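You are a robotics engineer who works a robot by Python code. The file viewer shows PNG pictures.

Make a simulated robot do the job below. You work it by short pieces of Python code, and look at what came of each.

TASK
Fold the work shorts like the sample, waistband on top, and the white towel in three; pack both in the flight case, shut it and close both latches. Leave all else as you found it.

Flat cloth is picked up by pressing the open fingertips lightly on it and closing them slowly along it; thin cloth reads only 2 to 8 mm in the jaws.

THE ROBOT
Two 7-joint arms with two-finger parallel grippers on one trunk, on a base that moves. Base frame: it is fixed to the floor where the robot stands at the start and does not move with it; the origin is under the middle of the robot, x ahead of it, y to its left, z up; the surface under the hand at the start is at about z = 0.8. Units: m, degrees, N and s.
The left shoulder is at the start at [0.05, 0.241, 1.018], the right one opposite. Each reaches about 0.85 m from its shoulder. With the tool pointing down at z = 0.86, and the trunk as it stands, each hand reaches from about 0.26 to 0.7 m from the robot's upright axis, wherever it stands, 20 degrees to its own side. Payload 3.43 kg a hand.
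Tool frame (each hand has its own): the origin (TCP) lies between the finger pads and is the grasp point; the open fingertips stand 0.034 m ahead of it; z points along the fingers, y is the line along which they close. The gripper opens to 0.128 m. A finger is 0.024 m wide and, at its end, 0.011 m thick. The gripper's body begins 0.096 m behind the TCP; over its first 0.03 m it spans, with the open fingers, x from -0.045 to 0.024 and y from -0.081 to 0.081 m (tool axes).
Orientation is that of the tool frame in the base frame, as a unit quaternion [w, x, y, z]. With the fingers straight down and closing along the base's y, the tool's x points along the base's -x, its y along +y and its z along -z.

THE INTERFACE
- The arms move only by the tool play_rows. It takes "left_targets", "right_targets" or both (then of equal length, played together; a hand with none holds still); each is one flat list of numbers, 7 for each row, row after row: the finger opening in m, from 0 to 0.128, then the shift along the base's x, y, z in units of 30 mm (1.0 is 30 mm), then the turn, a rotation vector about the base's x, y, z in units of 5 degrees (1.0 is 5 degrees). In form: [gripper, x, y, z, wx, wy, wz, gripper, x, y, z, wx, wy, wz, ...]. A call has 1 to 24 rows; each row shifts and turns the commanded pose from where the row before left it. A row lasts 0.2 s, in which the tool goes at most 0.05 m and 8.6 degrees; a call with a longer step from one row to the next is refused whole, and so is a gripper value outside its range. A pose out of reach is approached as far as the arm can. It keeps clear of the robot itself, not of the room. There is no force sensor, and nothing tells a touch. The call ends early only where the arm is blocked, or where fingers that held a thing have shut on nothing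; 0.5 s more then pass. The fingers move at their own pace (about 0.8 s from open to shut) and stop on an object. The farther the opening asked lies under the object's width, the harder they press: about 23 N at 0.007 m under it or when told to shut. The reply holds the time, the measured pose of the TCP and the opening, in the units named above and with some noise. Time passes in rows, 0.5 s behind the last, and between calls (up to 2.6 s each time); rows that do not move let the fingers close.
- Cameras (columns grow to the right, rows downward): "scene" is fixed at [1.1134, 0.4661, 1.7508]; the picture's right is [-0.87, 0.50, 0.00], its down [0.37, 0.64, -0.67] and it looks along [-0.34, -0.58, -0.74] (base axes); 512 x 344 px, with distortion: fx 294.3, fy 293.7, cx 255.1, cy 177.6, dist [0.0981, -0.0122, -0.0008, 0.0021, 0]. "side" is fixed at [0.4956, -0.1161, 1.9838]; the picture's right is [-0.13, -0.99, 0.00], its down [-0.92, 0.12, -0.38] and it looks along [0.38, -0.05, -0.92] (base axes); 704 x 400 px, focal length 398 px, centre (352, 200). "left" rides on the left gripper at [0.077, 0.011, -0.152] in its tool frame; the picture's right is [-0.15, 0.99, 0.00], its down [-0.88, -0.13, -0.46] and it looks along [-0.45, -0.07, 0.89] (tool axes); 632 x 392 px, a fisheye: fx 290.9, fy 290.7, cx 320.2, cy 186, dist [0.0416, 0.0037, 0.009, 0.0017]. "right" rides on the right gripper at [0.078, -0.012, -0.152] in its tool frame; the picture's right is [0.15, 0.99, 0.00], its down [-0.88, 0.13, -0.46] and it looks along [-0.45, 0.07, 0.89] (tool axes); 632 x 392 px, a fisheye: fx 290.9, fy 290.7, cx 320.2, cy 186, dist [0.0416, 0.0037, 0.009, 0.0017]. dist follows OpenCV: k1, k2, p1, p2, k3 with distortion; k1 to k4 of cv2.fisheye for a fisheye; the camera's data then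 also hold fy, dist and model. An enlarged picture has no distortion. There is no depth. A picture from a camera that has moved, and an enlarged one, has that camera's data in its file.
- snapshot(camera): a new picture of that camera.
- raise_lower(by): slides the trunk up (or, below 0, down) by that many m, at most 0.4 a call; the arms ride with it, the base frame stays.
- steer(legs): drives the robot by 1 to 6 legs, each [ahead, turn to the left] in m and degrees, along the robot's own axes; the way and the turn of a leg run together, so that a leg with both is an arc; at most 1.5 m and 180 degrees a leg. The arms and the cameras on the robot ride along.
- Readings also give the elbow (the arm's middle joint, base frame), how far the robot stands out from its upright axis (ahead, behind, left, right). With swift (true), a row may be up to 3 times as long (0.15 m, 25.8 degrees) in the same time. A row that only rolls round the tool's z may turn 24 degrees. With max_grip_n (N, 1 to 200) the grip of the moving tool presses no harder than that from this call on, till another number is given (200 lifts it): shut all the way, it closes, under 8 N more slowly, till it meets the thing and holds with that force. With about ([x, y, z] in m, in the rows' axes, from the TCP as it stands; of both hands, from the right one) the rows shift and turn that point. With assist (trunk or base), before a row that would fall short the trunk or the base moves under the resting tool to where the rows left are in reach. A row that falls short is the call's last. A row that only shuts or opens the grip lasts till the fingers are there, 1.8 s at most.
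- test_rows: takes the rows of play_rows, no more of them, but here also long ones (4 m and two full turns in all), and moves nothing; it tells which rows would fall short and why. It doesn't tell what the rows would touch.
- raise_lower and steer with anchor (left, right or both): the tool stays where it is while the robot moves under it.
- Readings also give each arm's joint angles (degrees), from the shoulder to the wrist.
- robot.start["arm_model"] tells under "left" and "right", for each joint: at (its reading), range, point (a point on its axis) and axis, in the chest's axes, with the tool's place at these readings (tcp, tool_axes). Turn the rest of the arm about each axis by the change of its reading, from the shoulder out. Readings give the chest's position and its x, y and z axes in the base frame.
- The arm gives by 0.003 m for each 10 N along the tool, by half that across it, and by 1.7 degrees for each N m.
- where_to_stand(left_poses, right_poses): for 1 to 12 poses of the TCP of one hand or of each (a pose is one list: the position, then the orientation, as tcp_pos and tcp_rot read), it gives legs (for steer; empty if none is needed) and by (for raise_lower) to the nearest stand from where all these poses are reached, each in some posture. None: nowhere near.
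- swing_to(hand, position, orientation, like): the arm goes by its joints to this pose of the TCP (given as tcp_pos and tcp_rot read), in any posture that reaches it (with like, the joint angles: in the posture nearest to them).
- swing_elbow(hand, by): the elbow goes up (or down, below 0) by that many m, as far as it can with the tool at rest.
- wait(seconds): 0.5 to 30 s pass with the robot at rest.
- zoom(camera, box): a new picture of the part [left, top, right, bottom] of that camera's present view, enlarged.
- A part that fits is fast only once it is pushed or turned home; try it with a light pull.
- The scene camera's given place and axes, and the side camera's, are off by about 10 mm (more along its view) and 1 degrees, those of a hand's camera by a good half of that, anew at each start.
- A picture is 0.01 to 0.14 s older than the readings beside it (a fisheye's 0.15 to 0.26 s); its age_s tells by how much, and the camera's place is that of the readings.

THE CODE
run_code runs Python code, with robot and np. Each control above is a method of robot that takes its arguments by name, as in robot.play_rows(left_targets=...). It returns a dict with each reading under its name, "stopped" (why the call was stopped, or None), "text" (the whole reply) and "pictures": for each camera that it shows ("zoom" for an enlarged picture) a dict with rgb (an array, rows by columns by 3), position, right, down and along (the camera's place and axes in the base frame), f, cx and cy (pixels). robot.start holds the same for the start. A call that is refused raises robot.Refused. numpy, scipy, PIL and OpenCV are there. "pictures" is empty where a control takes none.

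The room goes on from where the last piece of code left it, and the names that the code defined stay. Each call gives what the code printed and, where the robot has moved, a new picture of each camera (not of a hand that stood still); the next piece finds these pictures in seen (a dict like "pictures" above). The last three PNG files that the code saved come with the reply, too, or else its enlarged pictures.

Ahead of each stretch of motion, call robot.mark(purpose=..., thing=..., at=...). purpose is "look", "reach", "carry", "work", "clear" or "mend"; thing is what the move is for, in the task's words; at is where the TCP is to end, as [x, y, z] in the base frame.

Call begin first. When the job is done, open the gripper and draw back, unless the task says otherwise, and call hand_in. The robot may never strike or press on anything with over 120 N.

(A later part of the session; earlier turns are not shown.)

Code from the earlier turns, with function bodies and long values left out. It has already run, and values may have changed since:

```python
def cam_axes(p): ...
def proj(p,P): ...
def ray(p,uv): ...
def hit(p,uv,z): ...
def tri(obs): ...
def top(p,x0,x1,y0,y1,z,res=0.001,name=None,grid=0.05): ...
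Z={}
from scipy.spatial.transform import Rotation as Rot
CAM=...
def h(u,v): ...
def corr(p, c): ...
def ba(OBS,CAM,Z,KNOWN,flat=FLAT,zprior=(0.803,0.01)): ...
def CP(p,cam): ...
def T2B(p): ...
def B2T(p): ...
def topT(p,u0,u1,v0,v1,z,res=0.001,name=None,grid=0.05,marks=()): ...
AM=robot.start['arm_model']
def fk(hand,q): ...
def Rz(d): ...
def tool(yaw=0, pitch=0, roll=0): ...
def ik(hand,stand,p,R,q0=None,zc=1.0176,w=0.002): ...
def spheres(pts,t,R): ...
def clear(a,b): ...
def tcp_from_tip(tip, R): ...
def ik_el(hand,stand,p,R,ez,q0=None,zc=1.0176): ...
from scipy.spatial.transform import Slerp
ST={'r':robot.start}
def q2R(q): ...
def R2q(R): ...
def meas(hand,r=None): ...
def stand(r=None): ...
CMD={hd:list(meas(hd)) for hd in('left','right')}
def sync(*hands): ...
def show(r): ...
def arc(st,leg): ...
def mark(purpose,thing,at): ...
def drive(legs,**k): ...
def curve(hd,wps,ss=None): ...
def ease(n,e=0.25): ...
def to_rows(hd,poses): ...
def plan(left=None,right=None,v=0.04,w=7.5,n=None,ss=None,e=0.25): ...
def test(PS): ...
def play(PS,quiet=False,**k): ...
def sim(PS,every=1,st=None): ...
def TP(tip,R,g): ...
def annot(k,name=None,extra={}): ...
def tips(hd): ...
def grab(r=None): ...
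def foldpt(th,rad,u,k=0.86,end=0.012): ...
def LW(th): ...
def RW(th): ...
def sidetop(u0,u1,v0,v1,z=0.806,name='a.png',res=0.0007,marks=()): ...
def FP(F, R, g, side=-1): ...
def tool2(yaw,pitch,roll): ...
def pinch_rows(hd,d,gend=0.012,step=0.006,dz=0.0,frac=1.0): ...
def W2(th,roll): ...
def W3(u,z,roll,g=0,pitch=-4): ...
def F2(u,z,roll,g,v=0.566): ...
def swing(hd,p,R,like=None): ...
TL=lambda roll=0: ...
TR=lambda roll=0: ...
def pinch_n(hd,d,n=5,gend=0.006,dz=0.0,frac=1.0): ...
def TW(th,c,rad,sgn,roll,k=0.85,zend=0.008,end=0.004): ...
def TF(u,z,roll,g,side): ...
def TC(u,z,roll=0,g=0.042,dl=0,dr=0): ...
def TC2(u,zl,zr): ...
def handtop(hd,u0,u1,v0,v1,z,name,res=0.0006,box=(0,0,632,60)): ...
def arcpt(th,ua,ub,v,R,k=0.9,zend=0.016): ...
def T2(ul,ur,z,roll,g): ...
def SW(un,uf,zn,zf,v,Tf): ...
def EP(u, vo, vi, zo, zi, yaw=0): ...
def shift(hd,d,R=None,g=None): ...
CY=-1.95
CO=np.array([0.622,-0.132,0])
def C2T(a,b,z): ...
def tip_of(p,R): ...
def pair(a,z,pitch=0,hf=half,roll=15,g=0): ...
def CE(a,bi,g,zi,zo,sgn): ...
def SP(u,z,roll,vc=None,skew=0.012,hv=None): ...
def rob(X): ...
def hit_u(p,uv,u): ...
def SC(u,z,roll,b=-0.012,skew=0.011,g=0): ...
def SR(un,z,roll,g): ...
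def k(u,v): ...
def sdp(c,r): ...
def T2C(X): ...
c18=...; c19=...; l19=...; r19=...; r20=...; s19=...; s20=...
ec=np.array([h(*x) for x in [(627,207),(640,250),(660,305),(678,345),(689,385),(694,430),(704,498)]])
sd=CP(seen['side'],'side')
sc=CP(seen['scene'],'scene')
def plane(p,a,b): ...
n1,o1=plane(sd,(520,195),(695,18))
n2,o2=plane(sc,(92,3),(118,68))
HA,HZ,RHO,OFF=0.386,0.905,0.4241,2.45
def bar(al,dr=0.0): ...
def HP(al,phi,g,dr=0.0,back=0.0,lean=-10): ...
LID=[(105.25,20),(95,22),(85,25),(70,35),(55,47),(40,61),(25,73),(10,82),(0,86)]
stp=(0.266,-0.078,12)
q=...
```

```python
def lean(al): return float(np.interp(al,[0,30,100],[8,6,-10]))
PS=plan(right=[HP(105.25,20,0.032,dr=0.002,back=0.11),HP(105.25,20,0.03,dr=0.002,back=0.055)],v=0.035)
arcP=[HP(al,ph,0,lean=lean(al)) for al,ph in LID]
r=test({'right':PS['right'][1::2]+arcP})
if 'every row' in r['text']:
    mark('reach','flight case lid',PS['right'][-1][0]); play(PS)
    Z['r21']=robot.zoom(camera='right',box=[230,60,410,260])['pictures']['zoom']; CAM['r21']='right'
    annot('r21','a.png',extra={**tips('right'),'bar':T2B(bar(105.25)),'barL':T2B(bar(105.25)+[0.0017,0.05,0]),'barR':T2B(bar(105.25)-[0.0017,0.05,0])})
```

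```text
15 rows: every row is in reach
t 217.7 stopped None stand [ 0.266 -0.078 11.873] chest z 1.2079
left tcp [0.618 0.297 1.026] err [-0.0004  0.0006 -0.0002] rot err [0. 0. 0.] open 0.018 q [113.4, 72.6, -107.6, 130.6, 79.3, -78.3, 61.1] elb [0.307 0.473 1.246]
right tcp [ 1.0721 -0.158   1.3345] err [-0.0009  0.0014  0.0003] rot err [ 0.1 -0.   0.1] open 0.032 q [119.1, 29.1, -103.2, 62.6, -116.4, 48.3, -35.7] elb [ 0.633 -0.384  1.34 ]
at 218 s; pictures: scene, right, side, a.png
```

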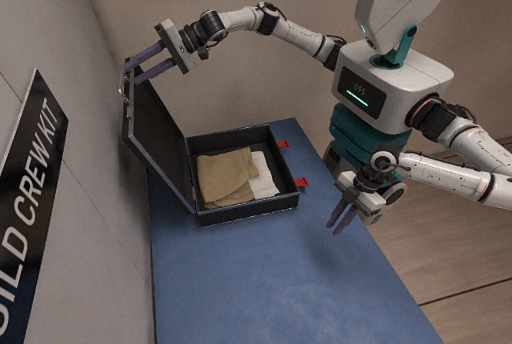

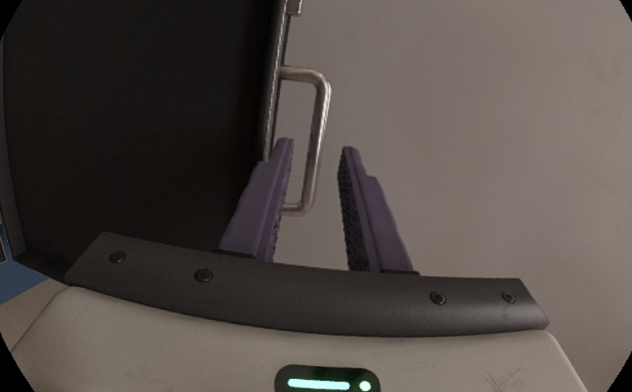

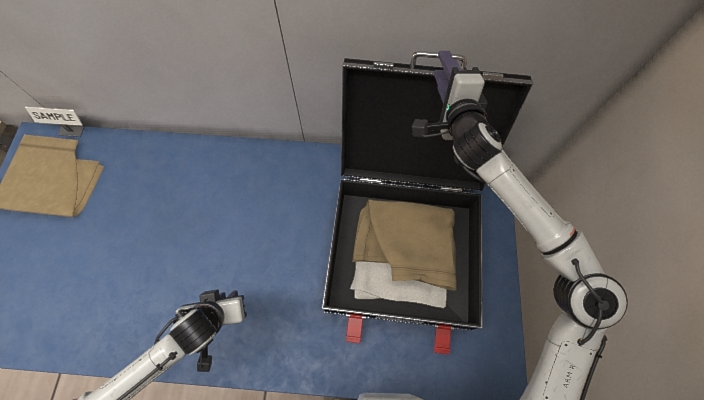

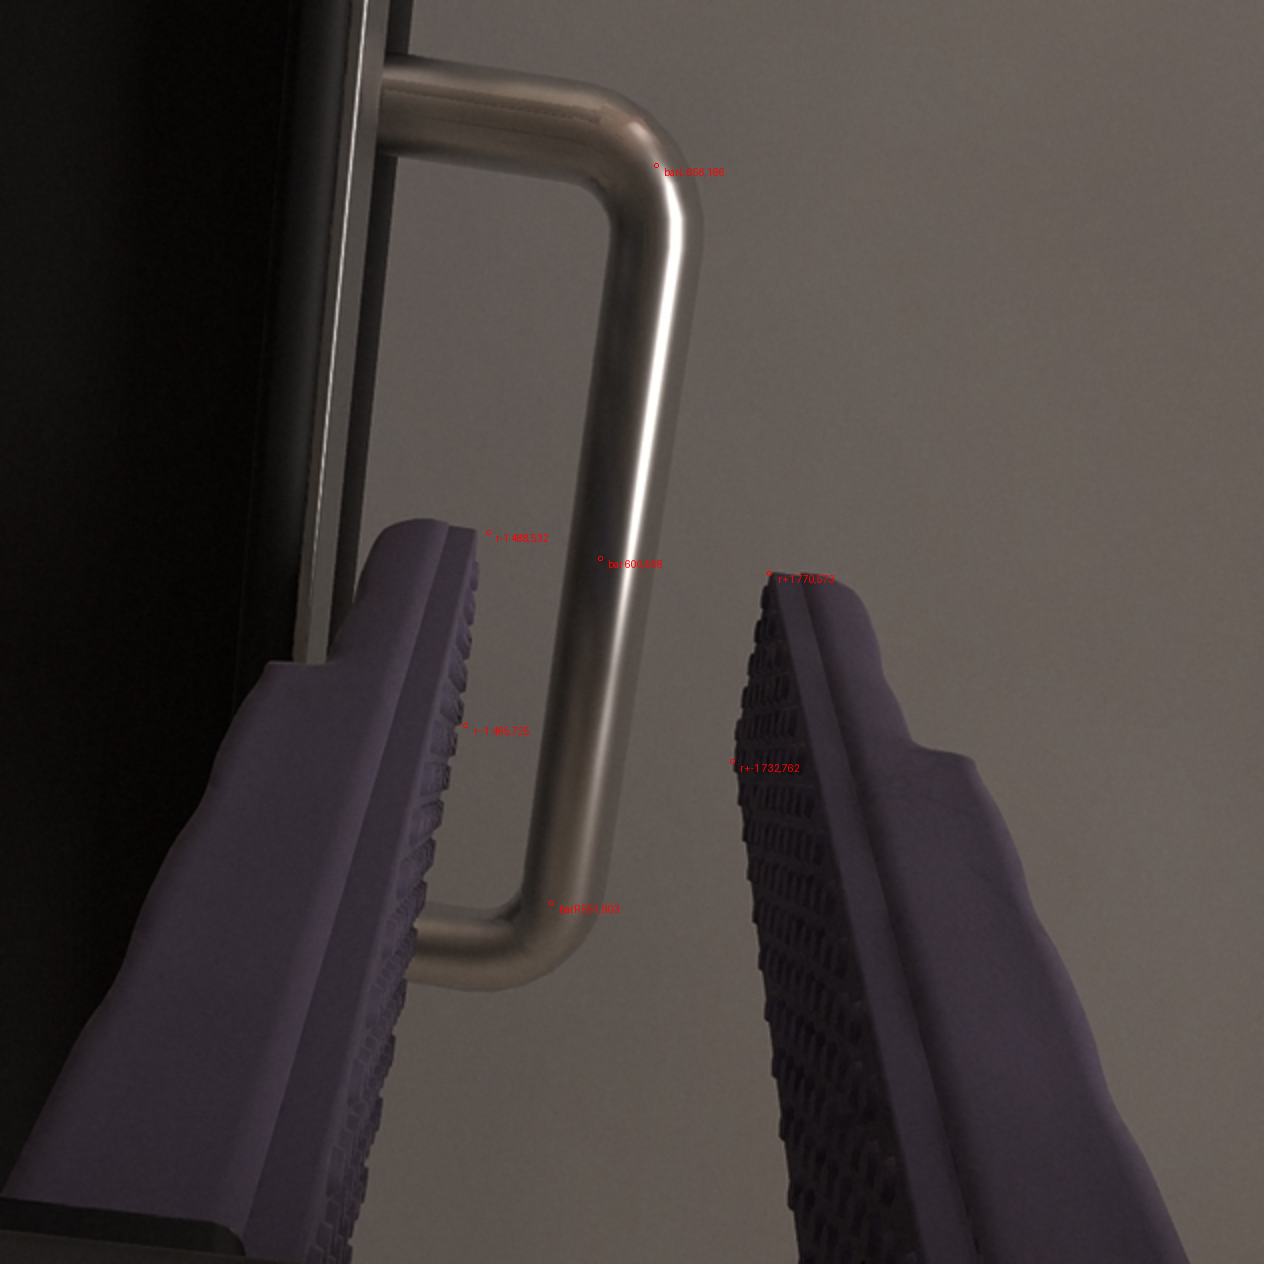

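```python
RHO=0.4252
PS=plan(right=[HP(105.25,20,0.032,dr=0.002,back=0.02),HP(105.25,20,0.032,dr=0.001)],v=0.018)
e=HP(105.25,20,0.0); PS['right']+=[(e[0],e[1],0.018),e,e,e]
mark('reach','flight case lid',e[0]); r=play(PS)
robot.zoom(camera='right',box=[230,60,410,260]); robot.zoom(camera='scene',box=[95,45,185,125]);
```

```text
t 220.0 stopped None stand [ 0.266 -0.078 11.879] chest z 1.2079
left tcp [0.6182 0.2974 1.0258] err [-0.0003  0.001  -0.0004] rot err [0.1 0.  0.1] open 0.018 q [113.4, 72.7, -107.6, 130.6, 79.3, -78.3, 61.1] elb [0.307 0.473 1.246]
right tcp [ 1.1235 -0.1499  1.3145] err [-0.0004  0.0016 -0.0003] rot err [ 0.5 -0.1 -0.1] open 0.0118 q [112.5, 20.0, -101.2, 42.6, -111.2, 41.4, -46.4] elb [ 0.653 -0.333  1.319]
at 220 s; pictures: scene, right, side, 303_zoom.png, 304_zoom.png
```

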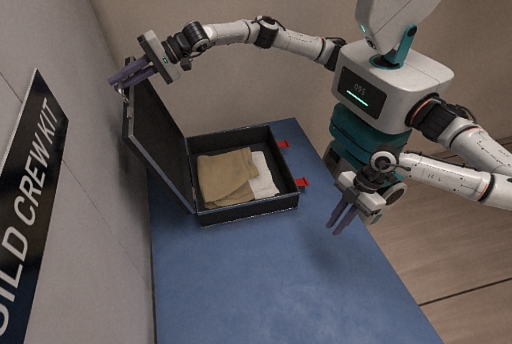

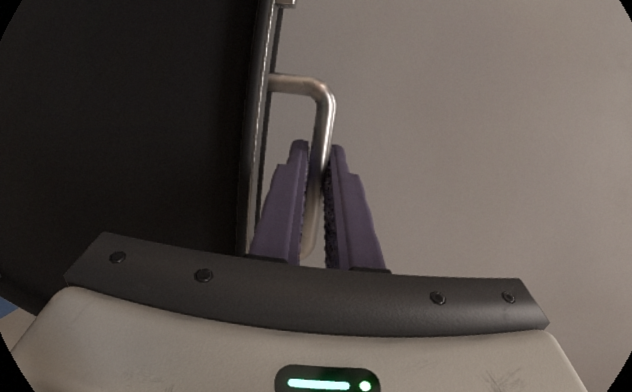

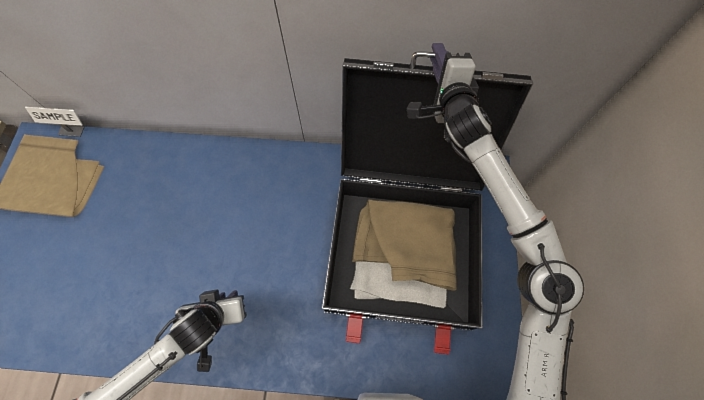

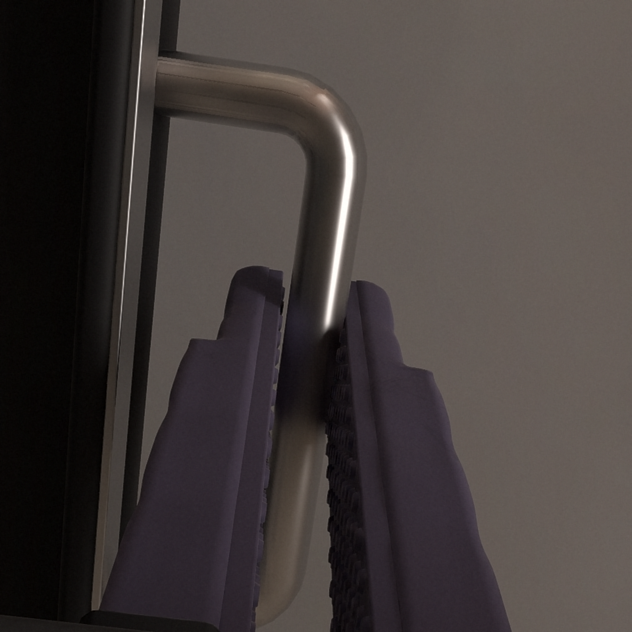

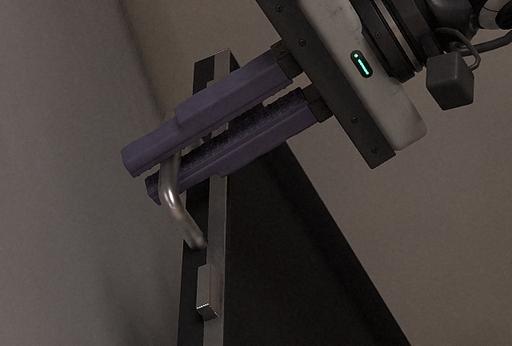

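```python
print(CMD['right'][0], CMD['right'][2], CMD['left'][0], CMD['left'][2])
print(LID)
for al,phi in LID: 
    p,R,g=HP(al,phi,0,lean=lean(al)); print(al,phi,lean(al),np.round(p,4),np.round(R[:,2],3))
from PIL import Image
for c in ('scene','side','right'):
    s=robot.snapshot(camera=c)['pictures'][c]
    Image.fromarray(s['rgb']).save(f'{c}_now.png')
```

```text
[ 1.1239 -0.1515  1.3148] 0.0 [0.6185 0.2964 1.0262] 0.018
[(105.25, 20), (95, 22), (85, 25), (70, 35), (55, 47), (40, 61), (25, 73), (10, 82), (0, 86)]
105.25 20 -10.0 [ 1.1239 -0.1515  1.3148] [ 0.931  0.142 -0.337]
95 22 -8.857142857142856 [ 1.05   -0.1487  1.3318] [ 0.921  0.123 -0.37 ]
85 25 -6.571428571428571 [ 0.9762 -0.1457  1.3357] [ 0.904  0.084 -0.42 ]
70 35 -3.1428571428571423 [ 0.8682 -0.1411  1.3184] [ 0.819  0.027 -0.573]
55 47 0.2857142857142856 [ 0.7696 -0.137   1.2736] [ 0.681 -0.028 -0.731]
40 61 3.7142857142857144 [ 0.6875 -0.1333  1.2042] [ 0.481 -0.081 -0.873]
25 73 6.333333333333333 [ 0.6267 -0.1306  1.1143] [ 0.287 -0.12  -0.95 ]
10 82 7.333333333333333 [ 0.5909 -0.1292  1.0104] [ 0.134 -0.132 -0.982]
0 86 8.0 [ 0.5823 -0.1287  0.937 ] [ 0.064 -0.141 -0.988]
at 220 s; pictures: scene_now.png, side_now.png, right_now.png
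```

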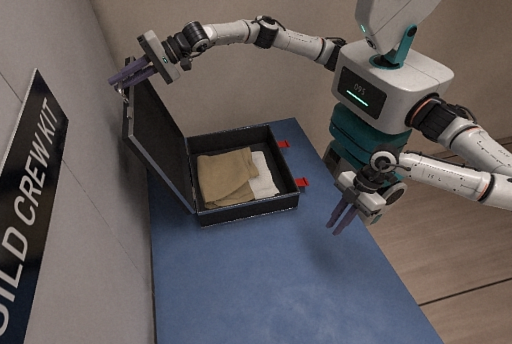

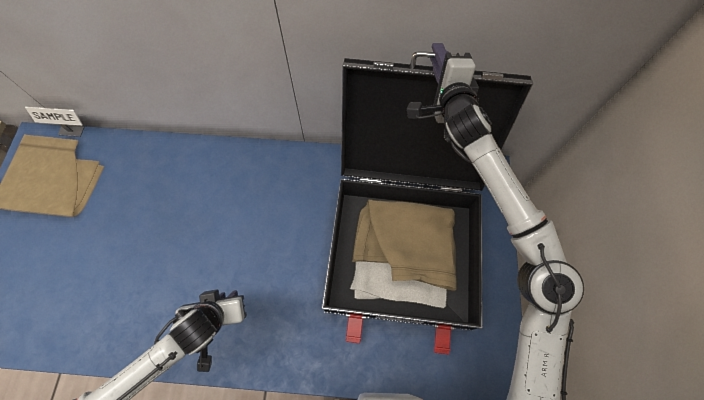

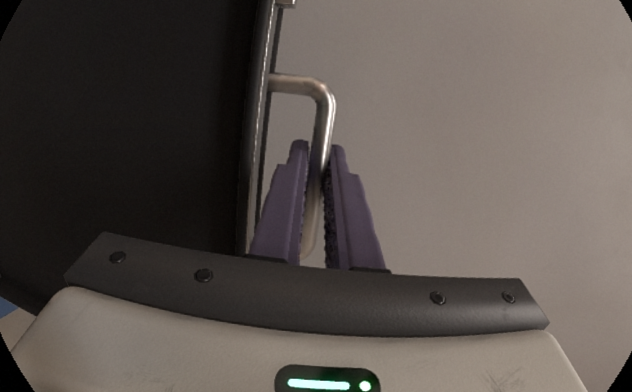

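```python
from scipy.interpolate import PchipInterpolator
_a=np.array([x[0] for x in LID])[::-1]; _p=np.array([x[1] for x in LID])[::-1]
phiF=PchipInterpolator(_a,_p,extrapolate=True)
als=105.25+(12-105.25)*np.array(ease(24,0.2))
PS={'right':[HP(a,float(phiF(a)),0,lean=lean(a)) for a in als]}
rows=to_rows('right',PS['right']); print(np.linalg.norm(rows[:,1:4],axis=1).max()*.03,np.linalg.norm(rows[:,4:],axis=1).max()*5)
r=test(PS); sim(PS,4)
if 'every row' in r['text']:
    mark('work','flight case lid',HP(0,86,0,lean=8)[0])
    r=play(PS)
```

```text
0.0334071451502445 4.484430751273046
24 rows: every row is in reach
0 err 0.0 0.0 clear 0.372 [ 113.   72. -108.  131.   79.  -78.   61.] [ 114.   22. -102.   47. -112.   43.  -44.]
4 err 0.0 0.0 clear 0.372 [ 113.   72. -108.  131.   79.  -78.   61.] [ 124.   32. -103.   76. -118.   59.  -28.]
8 err 0.0 0.0 clear 0.362 [ 113.   72. -108.  131.   79.  -78.   61.] [ 134.   36. -101.   97. -107.   80.  -17.]
12 err 0.0 0.0 clear 0.303 [ 113.   72. -108.  131.   79.  -78.   61.] [138.  35. -98. 110. -89.  93.  -5.]
16 err 0.0 0.0 clear 0.254 [ 113.   72. -108.  131.   79.  -78.   61.] [135.  32. -98. 121. -73.  95.   9.]
20 err 0.0 0.0 clear 0.218 [ 113.   72. -108.  131.   79.  -78.   61.] [ 126.   29. -103.  130.  -72.   86.   20.]
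23 err 0.0 0.0 clear 0.207 [ 113.   72. -108.  131.   79.  -78.   61.] [ 120.   28. -107.  132.  -77.   82.   23.]
t 225.3 stopped None stand [ 0.266 -0.078 11.873] chest z 1.2068
left tcp [0.6186 0.2975 1.0257] err [ 0.0001  0.001  -0.0005] rot err [0.1 0.  0.1] open 0.018 q [113.5, 72.6, -107.5, 130.6, 79.5, -78.5, 61.0] elb [0.307 0.473 1.245]
right tcp [ 0.5943 -0.1286  1.0252] err [0.0001 0.0007 0.0004] rot err [-0.  -0.2  0.4] open 0.0118 q [120.5, 27.2, -106.9, 131.6, -76.4, 81.4, 22.6] elb [ 0.632 -0.375  1.346]
at 225 s; pictures: scene, right, side
```

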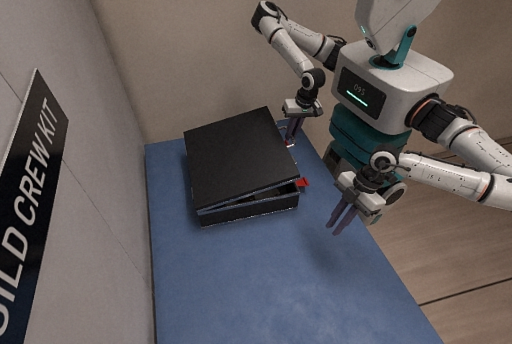

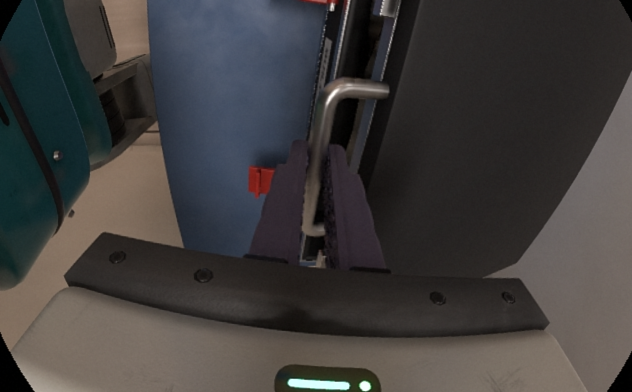

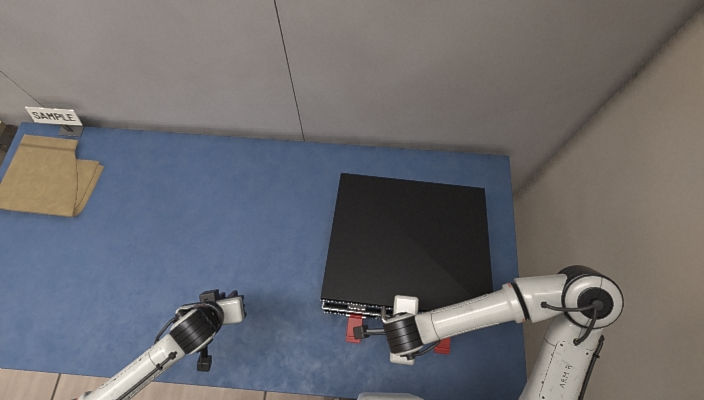

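```python
als=12+(-0.3-12)*np.array(ease(7,0.3))
PS={'right':[HP(a,float(phiF(max(a,0))),0,lean=lean(a)) for a in als]}
r=test(PS)
if 'every row' in r['text']:
    r=play(PS)
```

```text
7 rows: every row is in reach
t 227.2 stopped None stand [ 0.266 -0.078 11.873] chest z 1.2069
left tcp [0.6181 0.2972 1.0254] err [-0.0004  0.0007 -0.0008] rot err [0. 0. 0.] open 0.018 q [113.4, 72.7, -107.6, 130.6, 79.4, -78.4, 61.1] elb [0.307 0.473 1.245]
right tcp [ 0.5851 -0.1277  0.942 ] err [0.0029 0.001  0.0072] rot err [-0.2 -1.   0.3] open 0.012 q [110.0, 23.5, -115.5, 130.3, -87.4, 74.9, 26.0] elb [ 0.657 -0.352  1.299]
at 227 s; pictures: scene, right, side
```

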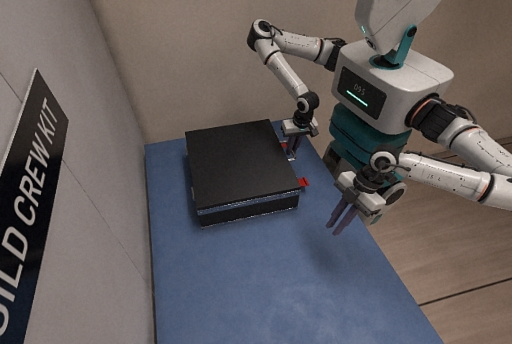

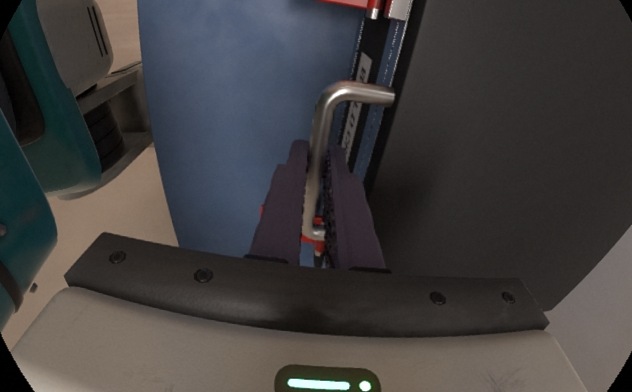

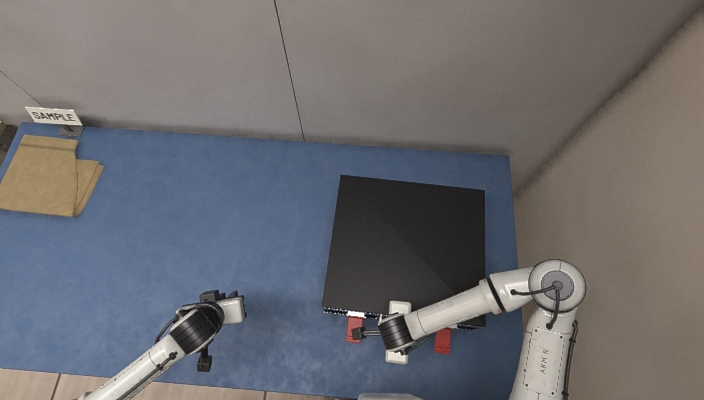

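```python
z=robot.zoom(camera='scene',box=[180,150,320,240])['pictures']['zoom']; Image.fromarray(z['rgb']).save('z1.png')
z=robot.zoom(camera='right',box=[290,0,450,140])['pictures']['zoom']; Image.fromarray(z['rgb']).save('z2.png')
z=robot.zoom(camera='left',box=[330,0,632,250])['pictures']['zoom']; Image.fromarray(z['rgb']).save('z3.png')
```

```text
at 227 s; pictures: z1.png, z2.png, z3.png
```

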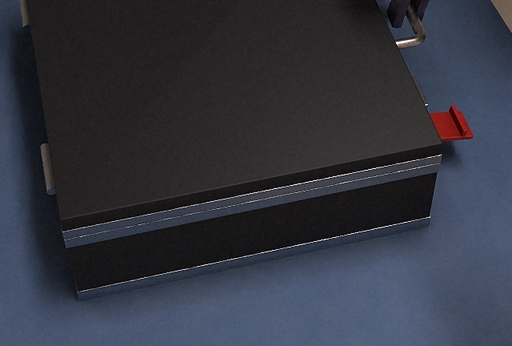

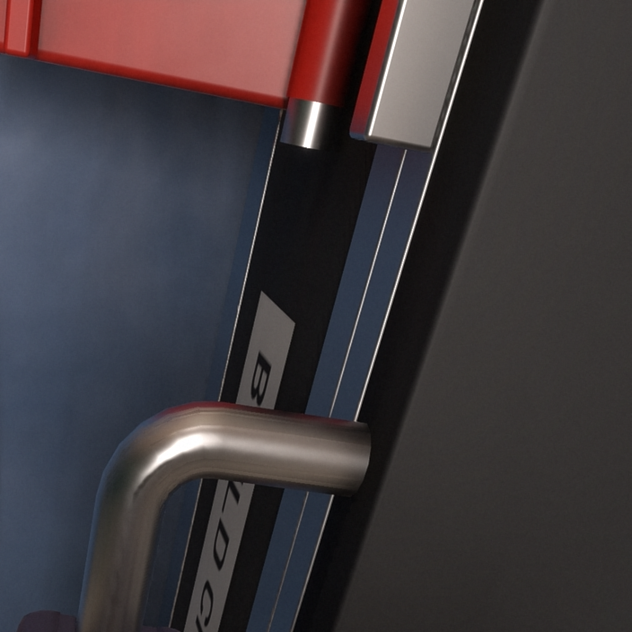

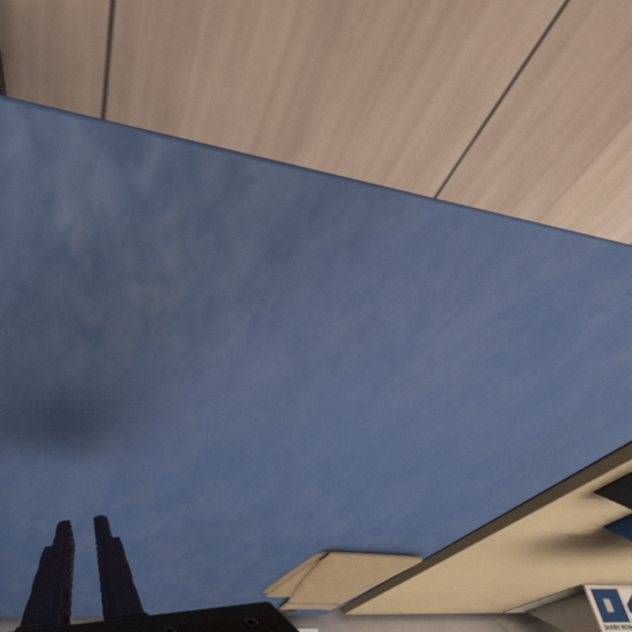

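```python
R0=robot.snapshot(camera='right')['pictures']['right']
Z0=robot.zoom(camera='right',box=[290,0,450,140])['pictures']['zoom']
p,R,g=CMD['right']
pm=meas('right')[0]
p1=np.array([p[0]+0.001,p[1],pm[2]])
up=[(p1,R,0.026),(p1,R,0.026)]
top=p1+np.array([-0.01,-0.005,0.085])
for s in ease(4,0.4): up.append((p1+np.array([-0.01*s*s,-0.005*s*s,0.085*s]),R,0.026))
PS={'right':up}
r=test(PS)
if 'every row' in r['text']:
    mark('clear','flight case lid',top)
    r=play(PS)
```

```text
6 rows: every row is in reach
t 228.9 stopped None stand [ 0.266 -0.078 11.873] chest z 1.2076
left tcp [0.6182 0.2971 1.0258] err [-0.0002  0.0007 -0.0004] rot err [0. 0. 0.] open 0.018 q [113.4, 72.7, -107.6, 130.6, 79.3, -78.4, 61.1] elb [0.307 0.473 1.246]
right tcp [ 0.572  -0.1335  1.0264] err [-0.0012  0.0002 -0.0006] rot err [ 0.2 -0.1  0.4] open 0.0257 q [119.7, 28.1, -105.5, 132.1, -71.5, 81.4, 21.4] elb [ 0.633 -0.379  1.343]
at 229 s; pictures: scene, right, side, 319_zoom.png
```

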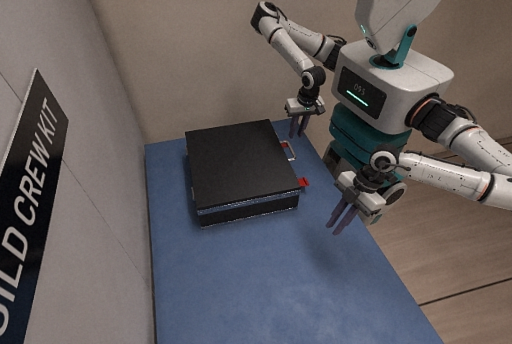

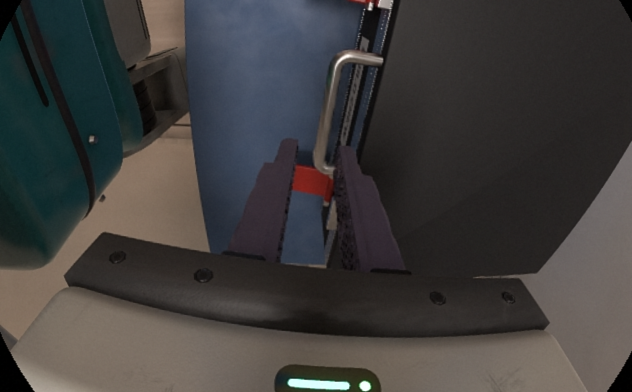

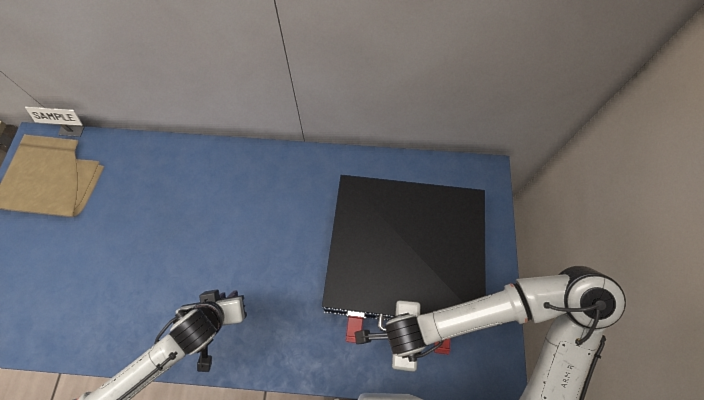

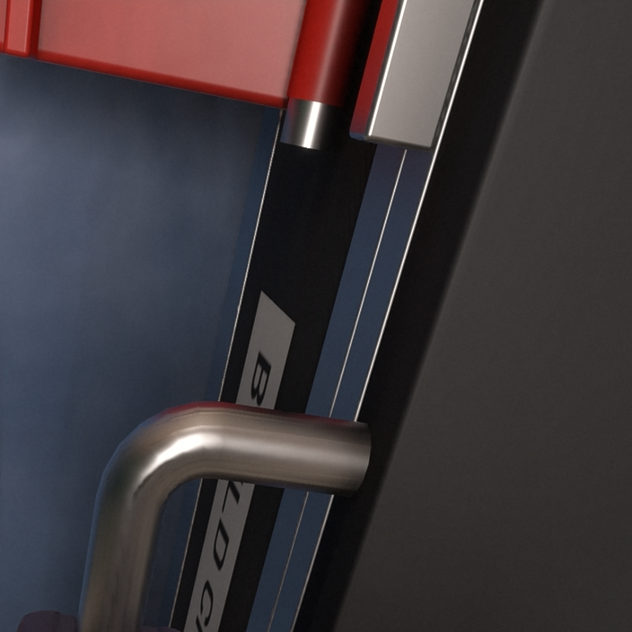

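```python
Z1=robot.zoom(camera='right',box=[320,0,425,105])['pictures']['zoom']; Image.fromarray(Z1['rgb']).save('z1.png')
Z2=robot.zoom(camera='scene',box=[265,130,350,200])['pictures']['zoom']; Image.fromarray(Z2['rgb']).save('z2.png')
Z3=robot.zoom(camera='right',box=[270,130,375,235])['pictures']['zoom']; Image.fromarray(Z3['rgb']).save('z3.png')
print(Z1['rgb'].shape,Z2['rgb'].shape)
```

```text
(632, 632, 3) (346, 512, 3)
at 229 s; pictures: z1.png, z2.png, z3.png
```

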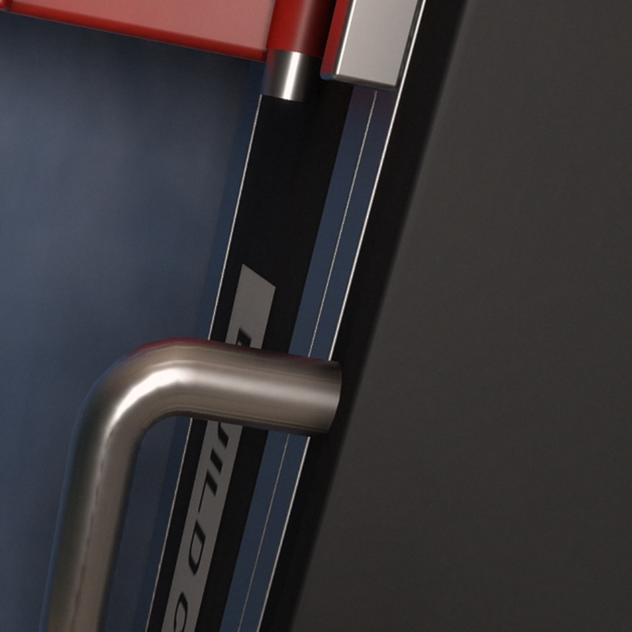

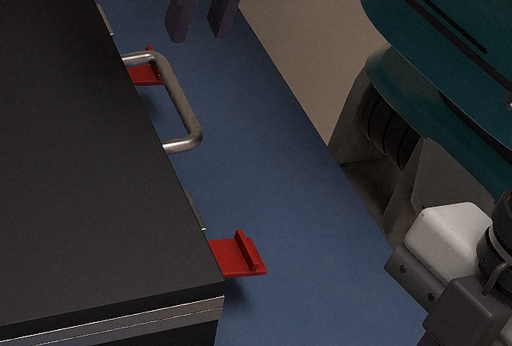

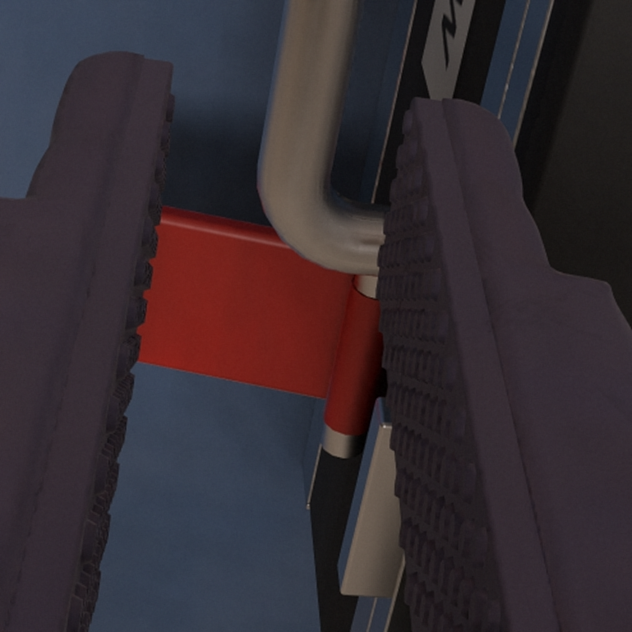

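```python
z0,z1,z2,z3=CP(Z0,'right'),CP(Z1,'right'),CP(Z2,'scene'),CP(Z3,'right')
def tt(name,obs):
    X,e=tri(obs); 
    print(name,'T',B2T(X).round(4),'C',T2C(B2T(X)).round(4),e)
tt('pin inner end',[(z0,(300,149)),(z1,(283,100)),(z2,(203,230))])
tt('pin inner end (hand only)',[(z0,(300,149)),(z1,(283,100))])
tt('catch top front inner',[(z0,(368,136)),(z1,(335,76)),(z2,(188,193))])
tt('catch top front inner (hand)',[(z0,(368,136)),(z1,(335,76))])
tt('handle root',[(z0,(368,458)),(z1,(338,398))])
Z4=robot.zoom(camera='side',box=[335,300,405,352])['pictures']['zoom']; Image.fromarray(Z4['rgb']).save('z1.png')
Z5=robot.zoom(camera='scene',box=[288,165,320,197])['pictures']['zoom']; Image.fromarray(Z5['rgb']).save('z2.png')
Z6=robot.zoom(camera='side',box=[420,315,480,362])['pictures']['zoom']; Image.fromarray(Z6['rgb']).save('z3.png')
print(Z4['rgb'].shape,Z5['rgb'].shape,Z6['rgb'].shape)
```

```text
pin inner end T [ 0.6092 -0.0348  0.8749] C [-0.0161  0.0967  0.8749] [array([-18.8, -29.9]), array([-24.8, -30.9]), array([-13.9,  -6.2])]
pin inner end (hand only) T [ 0.6173 -0.039   0.861 ] C [-0.0079  0.0927  0.861 ] [array([ 1.9, -1.4]), array([-2. ,  1.5])]
catch top front inner T [ 0.6142 -0.0347  0.9132] C [-0.0111  0.0969  0.9132] [array([-0.2,  0.1]), array([0.6, 0.5]), array([0.1, 0. ])]
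catch top front inner (hand) T [ 0.6136 -0.0347  0.9151] C [-0.0117  0.097   0.9151] [array([-0.1,  0.1]), array([ 0.1, -0.1])]
handle root T [ 0.6237 -0.0782  0.9235] C [-0.0001  0.0538  0.9235] [array([-0.8,  0.4]), array([ 0.8, -0.4])]
(400, 704, 3) (346, 512, 3) (400, 704, 3)
at 229 s; pictures: z1.png, z2.png, z3.png
```

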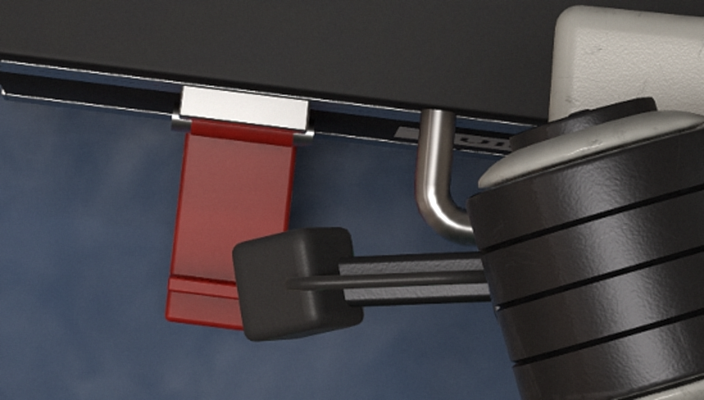

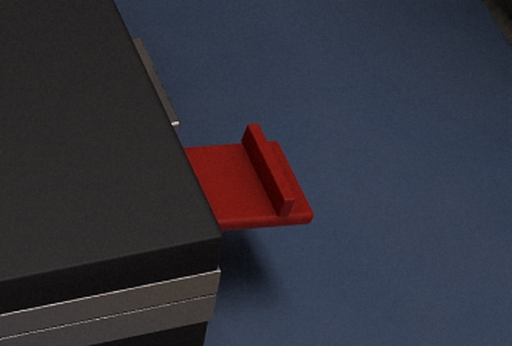

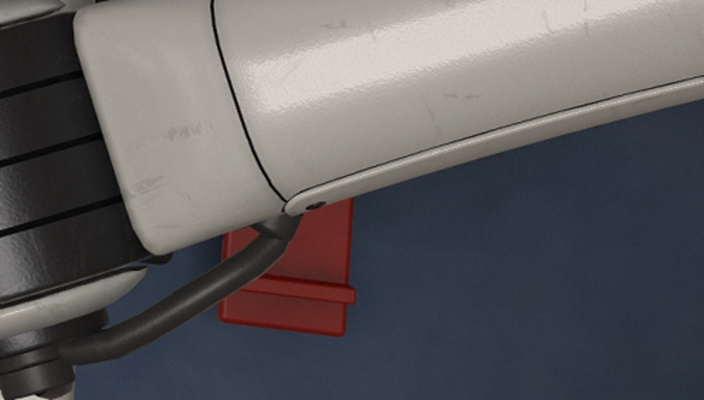

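```python
z4,z5,z6=CP(Z4,'side'),CP(Z5,'scene'),CP(Z6,'side')
tt('pin inner end',[(z0,(300,149)),(z1,(283,100)),(z4,(314,135))])
tt('tip outer top',[(z4,(167,319)),(z5,(313,214))])
tt('hook top outer',[(z4,(168,283)),(z5,(290,200))])
tt('catch outer',[(z4,(180,114)),(z5,(178,122))])
tt('hook root inner (hand)',[(z0,(35,55)),(z1,(5,10))])
for nm,p,uv,zz in [('Ltip outer',z4,(167,319),0.846),('Rtip outer',z6,(343,335),0.846),('Rtip inner',z6,(220,320),0.846)]:
    print(nm,T2C(B2T(hit(p,uv,zz))).round(4))
print(CO,CY)
print(AM['right']['range'],AM['left']['range'])
print(ST['r'].keys())
print({k:v for k,v in ST['r'].items() if 'stand' in k or 'out' in k or 'base' in k})
```

```text
pin inner end T [ 0.6221 -0.0389  0.84  ] C [-0.0031  0.0931  0.84  ] [array([ 1.6, -6.4]), array([0.1, 0.5]), array([2.9, 0.5])]
tip outer top T [0.5548 0.0095 0.8477] C [-0.0719  0.1391  0.8477] [array([ 0.2, -0.3]), array([0.3, 0.1])]
hook top outer T [0.5662 0.01   0.86  ] C [-0.0606  0.14    0.86  ] [array([ 0.3, -0.3]), array([0.4, 0.1])]
catch outer T [0.6177 0.0096 0.9188] C [-0.0091  0.1414  0.9188] [array([ 0.7, -0.9]), array([1. , 0.3])]
hook root inner (hand) T [ 0.5649 -0.031   0.8258] C [-0.0605  0.099   0.8258] [array([0.1, 0.2]), array([-0.1, -0.3])]
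Ltip outer [-0.072   0.1392  0.846 ]
Rtip outer [-0.0719 -0.1394  0.846 ]
Rtip inner [-0.072  -0.1007  0.846 ]
[ 0.622 -0.132  0.   ] -1.95
[[-66.0, 170.0], [-23.0, 147.0], [-147.0, 147.0], [2.0, 144.0], [-164.0, 164.0], [-115.0, 115.0], [-172.0, 172.0]] [[-66.0, 170.0], [-23.0, 147.0], [-147.0, 147.0], [2.0, 144.0], [-164.0, 164.0], [-115.0, 115.0], [-172.0, 172.0]]
dict_keys(['stopped', 'text', 't', 'left_tcp_pos', 'left_tcp_rot', 'left_opening', 'left_joint angles', 'left_elbow', 'right_tcp_pos', 'right_tcp_rot', 'right_opening', 'right_joint angles', 'right_elbow', "right joints allow a turn about the tool's z of", 'trunk travel left (down, up)', 'robot x, y, heading', 'stands out', 'chest position', 'chest axes', 'pictures'])
{"right joints allow a turn about the tool's z of": [200.0, -200.0], 'stands out': [0.45, 0.28, 0.6, 0.43]}
at 229 s; pictures: none, as the robot has not moved
```

```python
def LP(b,a,z,pitch=55,g=0.0,yaw=0):
    # pose with the upper-front corner of the shut fingertips at case coords (a,b,z)
    R=tool(CY+yaw,pitch); return (C2T(a,b,z)-R@np.array([-0.012,0,0.034]),R,g)
path=[(-0.10,0.85),(-0.085,0.832),(-0.062,0.834),(-0.052,0.886),(-0.029,0.908),(-0.012,0.912)]
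st0=stand(); q0={hd:np.array(ST['r'][hd+'_joint angles']) for hd in('left','right')}
def evalstand(leg,zc,pitch):
    st=arc(st0,leg); out={}
    for hd,b in(('left',0.12),('right',-0.12)):
        # hand rides along
        p,R,g=CMD[hd]; Rr=Rz(st[2]-st0[2]); p=Rr@(p-np.r_[st0[:2],0])+np.r_[st[:2],zc-1.2076]; R=Rr@R
        q=q0[hd].copy(); P1,R1,_=LP(b,*path[0],pitch); sl=Slerp([0,1],Rot.from_matrix([R,R1])); worst=0; marg=999; ev=0
        seq=[(p+(P1-p)*s,sl(s).as_matrix()) for s in np.linspace(0.2,1,5)]+[LP(b,*x,pitch)[:2] for x in path[1:]]
        rg=np.array(AM[hd]['range']); 
        for P,RR in seq:
            a=ik(hd,st,P,RR,q,zc); q=a[0]; worst=max(worst,a[1]+a[2]/500); marg=min(marg,np.min(np.r_[q-rg[:,0],rg[:,1]-q])); ev=min(ev,a[3][:,1].min())
        out[hd]=(round(worst,4),round(marg),q.round(),round(ev,2),a)
    print(leg,zc,pitch,'st',st.round(2),[out[h_][:4] for h_ in out],'clear',clear(out['left'][4],out['right'][4]).round(3))
for leg in[(-0.2,-13),(-0.27,-13),(-0.34,-13)]:
    for zc in(1.2076,1.1):
        evalstand(leg,zc,55)
```

```text
(-0.2, -13) 1.2076 55 st [ 0.07 -0.1  -1.13] [(np.float64(0.0), 4, array([  82.,   30., -113.,  120.,   14.,  -83.,  108.]), np.float64(-0.01)), (np.float64(0.0169), 2, array([ 109.,   19., -145.,  124., -161.,   72.,  -42.]), np.float64(-0.44))] clear 0.058
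(-0.2, -13) 1.1 55 st [ 0.07 -0.1  -1.13] [(np.float64(0.0071), 2, array([ 100.,   32., -109.,  128.,   33.,  -84.,  106.]), np.float64(-0.01)), (np.float64(0.008), 2, array([ 129.,   23., -141.,  132., -144.,   64.,  -50.]), np.float64(-0.45))] clear 0.058
(-0.27, -13) 1.2076 55 st [-0.   -0.1  -1.13] [(np.float64(0.0), 9, array([  84.,   30., -111.,  108.,   18.,  -71.,  103.]), np.float64(-0.01)), (np.float64(0.0102), 2, array([ 108.,   17., -143.,  110., -157.,   60.,  -47.]), np.float64(-0.44))] clear 0.058
(-0.27, -13) 1.1 55 st [-0.   -0.1  -1.13] [(np.float64(0.0), 8, array([  98.,   32., -107.,  114.,   34.,  -74.,   96.]), np.float64(-0.01)), (np.float64(0.0), 2, array([ 127.,   19., -143.,  117., -141.,   54.,  -55.]), np.float64(-0.45))] clear 0.058
(-0.34, -13) 1.2076 55 st [-0.07 -0.11 -1.13] [(np.float64(0.0), 13, array([  84.,   27., -110.,   92.,   22.,  -59.,   97.]), np.float64(-0.01)), (np.float64(0.0031), 2, array([ 106.,   13., -144.,   94., -151.,   49.,  -53.]), np.float64(-0.45))] clear 0.058
(-0.34, -13) 1.1 55 st [-0.07 -0.11 -1.13] [(np.float64(0.0), 13, array([  97.,   30., -106.,   99.,   36.,  -64.,   88.]), np.float64(-0.01)), (np.float64(0.0), 2, array([ 124.,   14., -144.,  100., -136.,   44.,  -61.]), np.float64(-0.45))] clear 0.058
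at 229 s; pictures: none, as the robot has not moved
```

```python
def LP(b,a,z,pitch=55,g=0.0,spin=0,yaw=0):
    # pose with the upper-front edge of the shut fingertips at case coords (a,b,z); spin about the fingers (-90: closing axis upright)
    R0_=tool(CY+yaw,pitch); R=R0_@Rot.from_euler('z',-spin,degrees=True).as_matrix()
    off=0.012*abs(np.cos(np.radians(spin)))+0.011*abs(np.sin(np.radians(spin)))
    return (C2T(a,b,z)-R0_@np.array([-off,0,0.034]),R,g)
print(np.round(LP(-0.12,0,0.9,55,spin=-90)[1]-tool(-90+CY,0,55),3))
def evalstand(leg,zc,pitch,spins=(0,-90)):
    st=arc(st0,leg); out={}
    for hd,b,sp in(('left',0.12,spins[0]),('right',-0.12,spins[1])):
        p,R,g=CMD[hd]; Rr=Rz(st[2]-st0[2]); p=Rr@(p-np.r_[st0[:2],0])+np.r_[st[:2],zc-1.2076]; R=Rr@R
        q=q0[hd].copy(); P1,R1,_=LP(b,*path[0],pitch,spin=sp); sl=Slerp([0,1],Rot.from_matrix([R,R1])); worst=0; marg=np.full(7,999.); ev=0
        seq=[(p+(P1-p)*s,sl(s).as_matrix()) for s in np.linspace(0.2,1,5)]+[LP(b,*x,pitch,spin=sp)[:2] for x in path[1:]]
        rg=np.array(AM[hd]['range']); 
        for P,RR in seq:
            a=ik(hd,st,P,RR,q,zc); q=a[0]; worst=max(worst,a[1]+a[2]/500); marg=np.minimum(marg,np.minimum(q-rg[:,0],rg[:,1]-q)); ev=min(ev,a[3][:,1].min())
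        out[hd]=(float(round(worst,4)),marg.round(),q.round(),float(round(ev,2)),a)
    print(leg,zc,pitch,'st',st.round(2),'clear',clear(out['left'][4],out['right'][4]).round(3))
    for h_ in out: print('   ',h_,out[h_][:4])
for leg in[(-0.14,-13),(-0.2,-13),(-0.27,-13)]:
    for pitch in(50,):
        evalstand(leg,1.2076,pitch)
```

```text
[[-0.  0.  0.]
 [ 0.  0.  0.]
 [-0.  0.  0.]]
(-0.14, -13) 1.2076 50 st [ 0.13 -0.09 -1.13] clear 0.053
    left (0.0129, array([63., 43., 19.,  2., 99., 13., 46.]), array([  88.,   27., -117.,  129.,   22.,  -89.,  115.]), -0.01)
    right (0.0144, array([ 52.,  35.,   2.,   2.,   2.,  18., 113.]), array([ 110.,   22., -143.,  135., -157.,   76.,   48.]), -0.46)
(-0.2, -13) 1.2076 50 st [ 0.07 -0.1  -1.13] clear 0.053
    left (0.0, array([63., 51., 27.,  5., 99., 24., 56.]), array([  85.,   31., -111.,  120.,   23.,  -80.,  105.]), -0.01)
    right (0.0078, array([ 52.,  39.,   2.,   4.,   2.,  31., 119.]), array([ 111.,   22., -142.,  124., -154.,   66.,   42.]), -0.47)
(-0.27, -13) 1.2076 50 st [-0.   -0.1  -1.13] clear 0.053
    left (0.0, array([63., 52., 31., 10., 98., 36., 62.]), array([  86.,   30., -110.,  106.,   26.,  -68.,   99.]), -0.01)
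    right (0.0005, array([ 53.,  39.,   2.,  10.,   2.,  37., 124.]), array([ 111.,   18., -143.,  109., -149.,   54.,   37.]), -0.48)
at 229 s; pictures: none, as the robot has not moved
```

```python
def evalstand(leg,zc,pitch,spins=(0,-90),yaws=(0,0)):
    st=arc(st0,leg); out={}
    for hd,b,sp,yw in(('left',0.12,spins[0],yaws[0]),('right',-0.12,spins[1],yaws[1])):
        p,R,g=CMD[hd]; Rr=Rz(st[2]-st0[2]); p=Rr@(p-np.r_[st0[:2],0])+np.r_[st[:2],zc-1.2076]; R=Rr@R
        q=q0[hd].copy(); P1,R1,_=LP(b,*path[0],pitch,spin=sp,yaw=yw); sl=Slerp([0,1],Rot.from_matrix([R,R1])); worst=0; marg=np.full(7,999.); ev=0
        seq=[(p+(P1-p)*s,sl(s).as_matrix()) for s in np.linspace(0.2,1,5)]+[LP(b,*x,pitch,spin=sp,yaw=yw)[:2] for x in path[1:]]
        rg=np.array(AM[hd]['range']); 
        for P,RR in seq:
            a=ik(hd,st,P,RR,q,zc); q=a[0]; worst=max(worst,a[1]+a[2]/500); marg=np.minimum(marg,np.minimum(q-rg[:,0],rg[:,1]-q)); ev=min(ev,a[3][:,1].min())
        out[hd]=(float(round(worst,4)),marg.round(),q.round(),float(round(ev,2)),a)
    print(leg,zc,pitch,yaws,'st',st.round(2),'clear',clear(out['left'][4],out['right'][4]).round(3))
    for h_ in out: print('   ',h_,out[h_][:4])
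for leg in[(-0.2,-13),(-0.27,-13)]:
    for yw in(12,22):
        evalstand(leg,1.2076,50,yaws=(-yw,yw))
evalstand((-0.24,-13),1.2076,50,spins=(0,0),yaws=(-18,18))
evalstand((-0.24,-6),1.2076,50,spins=(0,-90),yaws=(-18,18))
```

```text
(-0.2, -13) 1.2076 50 (-12, 12) st [ 0.07 -0.1  -1.13] clear 0.11
    left (0.0, array([63., 61., 28.,  5., 98., 38., 67.]), array([  86.,   39., -112.,  122.,   19.,  -66.,   95.]), 0.0)
    right (0.0296, array([ 53.,  44.,   2.,   2.,   2.,  37., 131.]), array([  83.,   49., -110.,  125., -162.,   63.,    0.]), -0.56)
(-0.2, -13) 1.2076 50 (-22, 22) st [ 0.07 -0.1  -1.13] clear 0.161
    left (0.0, array([62., 68., 30.,  5., 98., 44., 77.]), array([  87.,   46., -113.,  122.,   19.,  -52.,   85.]), 0.0)
    right (0.0078, array([48., 22., 19.,  2.,  2., 38., 59.]), array([  15.,   33.,  -27.,  124., -157.,   70.,  -68.]), -0.57)
(-0.27, -13) 1.2076 50 (-12, 12) st [-0.   -0.1  -1.13] clear 0.11
    left (0.0, array([63., 60., 32., 10., 98., 44., 72.]), array([  87.,   37., -111.,  108.,   25.,  -55.,   88.]), 0.0)
    right (0.0198, array([ 53.,  52.,  11.,   9.,   2.,  38., 147.]), array([  87.,   42., -111.,  111., -156.,   54.,   -2.]), -0.55)
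(-0.27, -13) 1.2076 50 (-22, 22) st [-0.   -0.1  -1.13] clear 0.161
    left (0.0, array([63., 65., 34., 11., 97., 45., 83.]), array([  88.,   42., -112.,  107.,   27.,  -42.,   78.]), 0.0)
    right (0.0048, array([53., 50., 16.,  7.,  2., 38., 96.]), array([  26.,   29.,  -31.,  109., -154.,   67.,  -72.]), -0.54)
(-0.24, -13) 1.2076 50 (-18, 18) st [ 0.03 -0.1  -1.13] clear 0.135
    left (0.0, array([63., 65., 32.,  8., 98., 44., 76.]), array([  87.,   42., -112.,  114.,   23.,  -51.,   86.]), 0.0)
    right (0.0167, array([52., 39.,  2.,  7.,  2., 33.,  2.]), array([  41.,   45.,  -57.,  117., -157.,   62., -132.]), -0.56)
(-0.24, -6) 1.2076 50 (-18, 18) st [ 0.03 -0.12  5.87] clear 0.14
    left (0.0, array([63., 58., 34.,  9., 97., 45., 81.]), array([  87.,   35., -111.,  109.,   26.,  -47.,   81.]), 0.0)
    right (0.0202, array([49.,  6., 11.,  2.,  2., 37., 47.]), array([  39.,   54.,  -58.,  123., -160.,   64.,  -32.]), -0.58)
at 229 s; pictures: none, as the robot has not moved
```

```python
for leg in[(-0.25,-13),(-0.3,-13)]:
    for zc in(1.1,1.06):
        evalstand(leg,zc,50,yaws=(0,0))
evalstand((-0.28,-13),1.08,50,spins=(0,0),yaws=(0,0))
evalstand((-0.28,-18),1.08,50,spins=(0,-90),yaws=(0,0))
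evalstand((-0.28,-13),1.08,45,spins=(0,-90),yaws=(0,0))
```

```text
(-0.25, -13) 1.1 50 (0, 0) st [ 0.02 -0.1  -1.13] clear 0.053
    left (0.0, array([60., 55., 34.,  8., 94., 29., 64.]), array([ 100.,   33., -105.,  116.,   42.,  -75.,   94.]), -0.01)
    right (0.0, array([ 50.,  51.,  16.,   8.,  13.,  35., 140.]), array([ 118.,   32., -126.,  119., -135.,   63.,   16.]), -0.5)
(-0.25, -13) 1.06 50 (0, 0) st [ 0.02 -0.1  -1.13] clear 0.053
    left (0.0, array([59., 56., 36.,  7., 93., 29., 65.]), array([ 105.,   33., -103.,  116.,   48.,  -76.,   91.]), -0.01)
    right (0.0, array([ 49.,  52.,  20.,   7.,  20.,  35., 145.]), array([ 121.,   34., -122.,  119., -128.,   65.,   10.]), -0.51)
(-0.3, -13) 1.1 50 (0, 0) st [-0.03 -0.11 -1.13] clear 0.053
    left (0.0, array([60., 54., 35., 12., 94., 37., 70.]), array([  99.,   31., -106.,  105.,   43.,  -68.,   88.]), -0.01)
    right (0.0, array([ 50.,  51.,  18.,  12.,  15.,  35., 146.]), array([ 114.,   29., -124.,  107., -132.,   58.,    9.]), -0.49)
(-0.3, -13) 1.06 50 (0, 0) st [-0.03 -0.11 -1.13] clear 0.053
    left (0.0, array([59., 54., 37., 12., 93., 36., 72.]), array([ 104.,   31., -104.,  105.,   49.,  -70.,   85.]), -0.01)
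    right (0.0, array([ 50.,  52.,  22.,  12.,  22.,  35., 151.]), array([ 118.,   30., -121.,  107., -126.,   60.,    3.]), -0.5)
(-0.28, -13) 1.08 50 (0, 0) st [-0.01 -0.1  -1.13] clear 0.058
    left (0.0, array([60., 55., 36., 10., 93., 34., 68.]), array([ 102.,   32., -105.,  110.,   46.,  -71.,   89.]), -0.01)
    right (0.0, array([ 40.,  41.,   7.,  14.,  19.,  30., 102.]), array([ 129.,   22., -139.,  112., -127.,   50.,  -70.]), -0.46)
(-0.28, -18) 1.08 50 (0, 0) st [-0.01 -0.09 -6.13] clear 0.053
    left (0.0, array([59., 59., 35.,  9., 94., 30., 65.]), array([ 103.,   37., -105.,  114.,   45.,  -75.,   92.]), -0.01)
    right (0.0, array([ 50.,  49.,  21.,  12.,  18.,  35., 149.]), array([ 116.,   26., -121.,  108., -129.,   58.,    6.]), -0.5)
(-0.28, -13) 1.08 45 (0, 0) st [-0.01 -0.1  -1.13] clear 0.053
    left (0.0, array([59., 54., 37., 12., 92., 36., 72.]), array([ 104.,   31., -104.,  106.,   54.,  -71.,   84.]), -0.01)
    right (0.0, array([ 50.,  52.,  22.,  12.,  26.,  35., 152.]), array([ 117.,   31., -120.,  109., -121.,   61.,    1.]), -0.51)
at 229 s; pictures: none, as the robot has not moved
```

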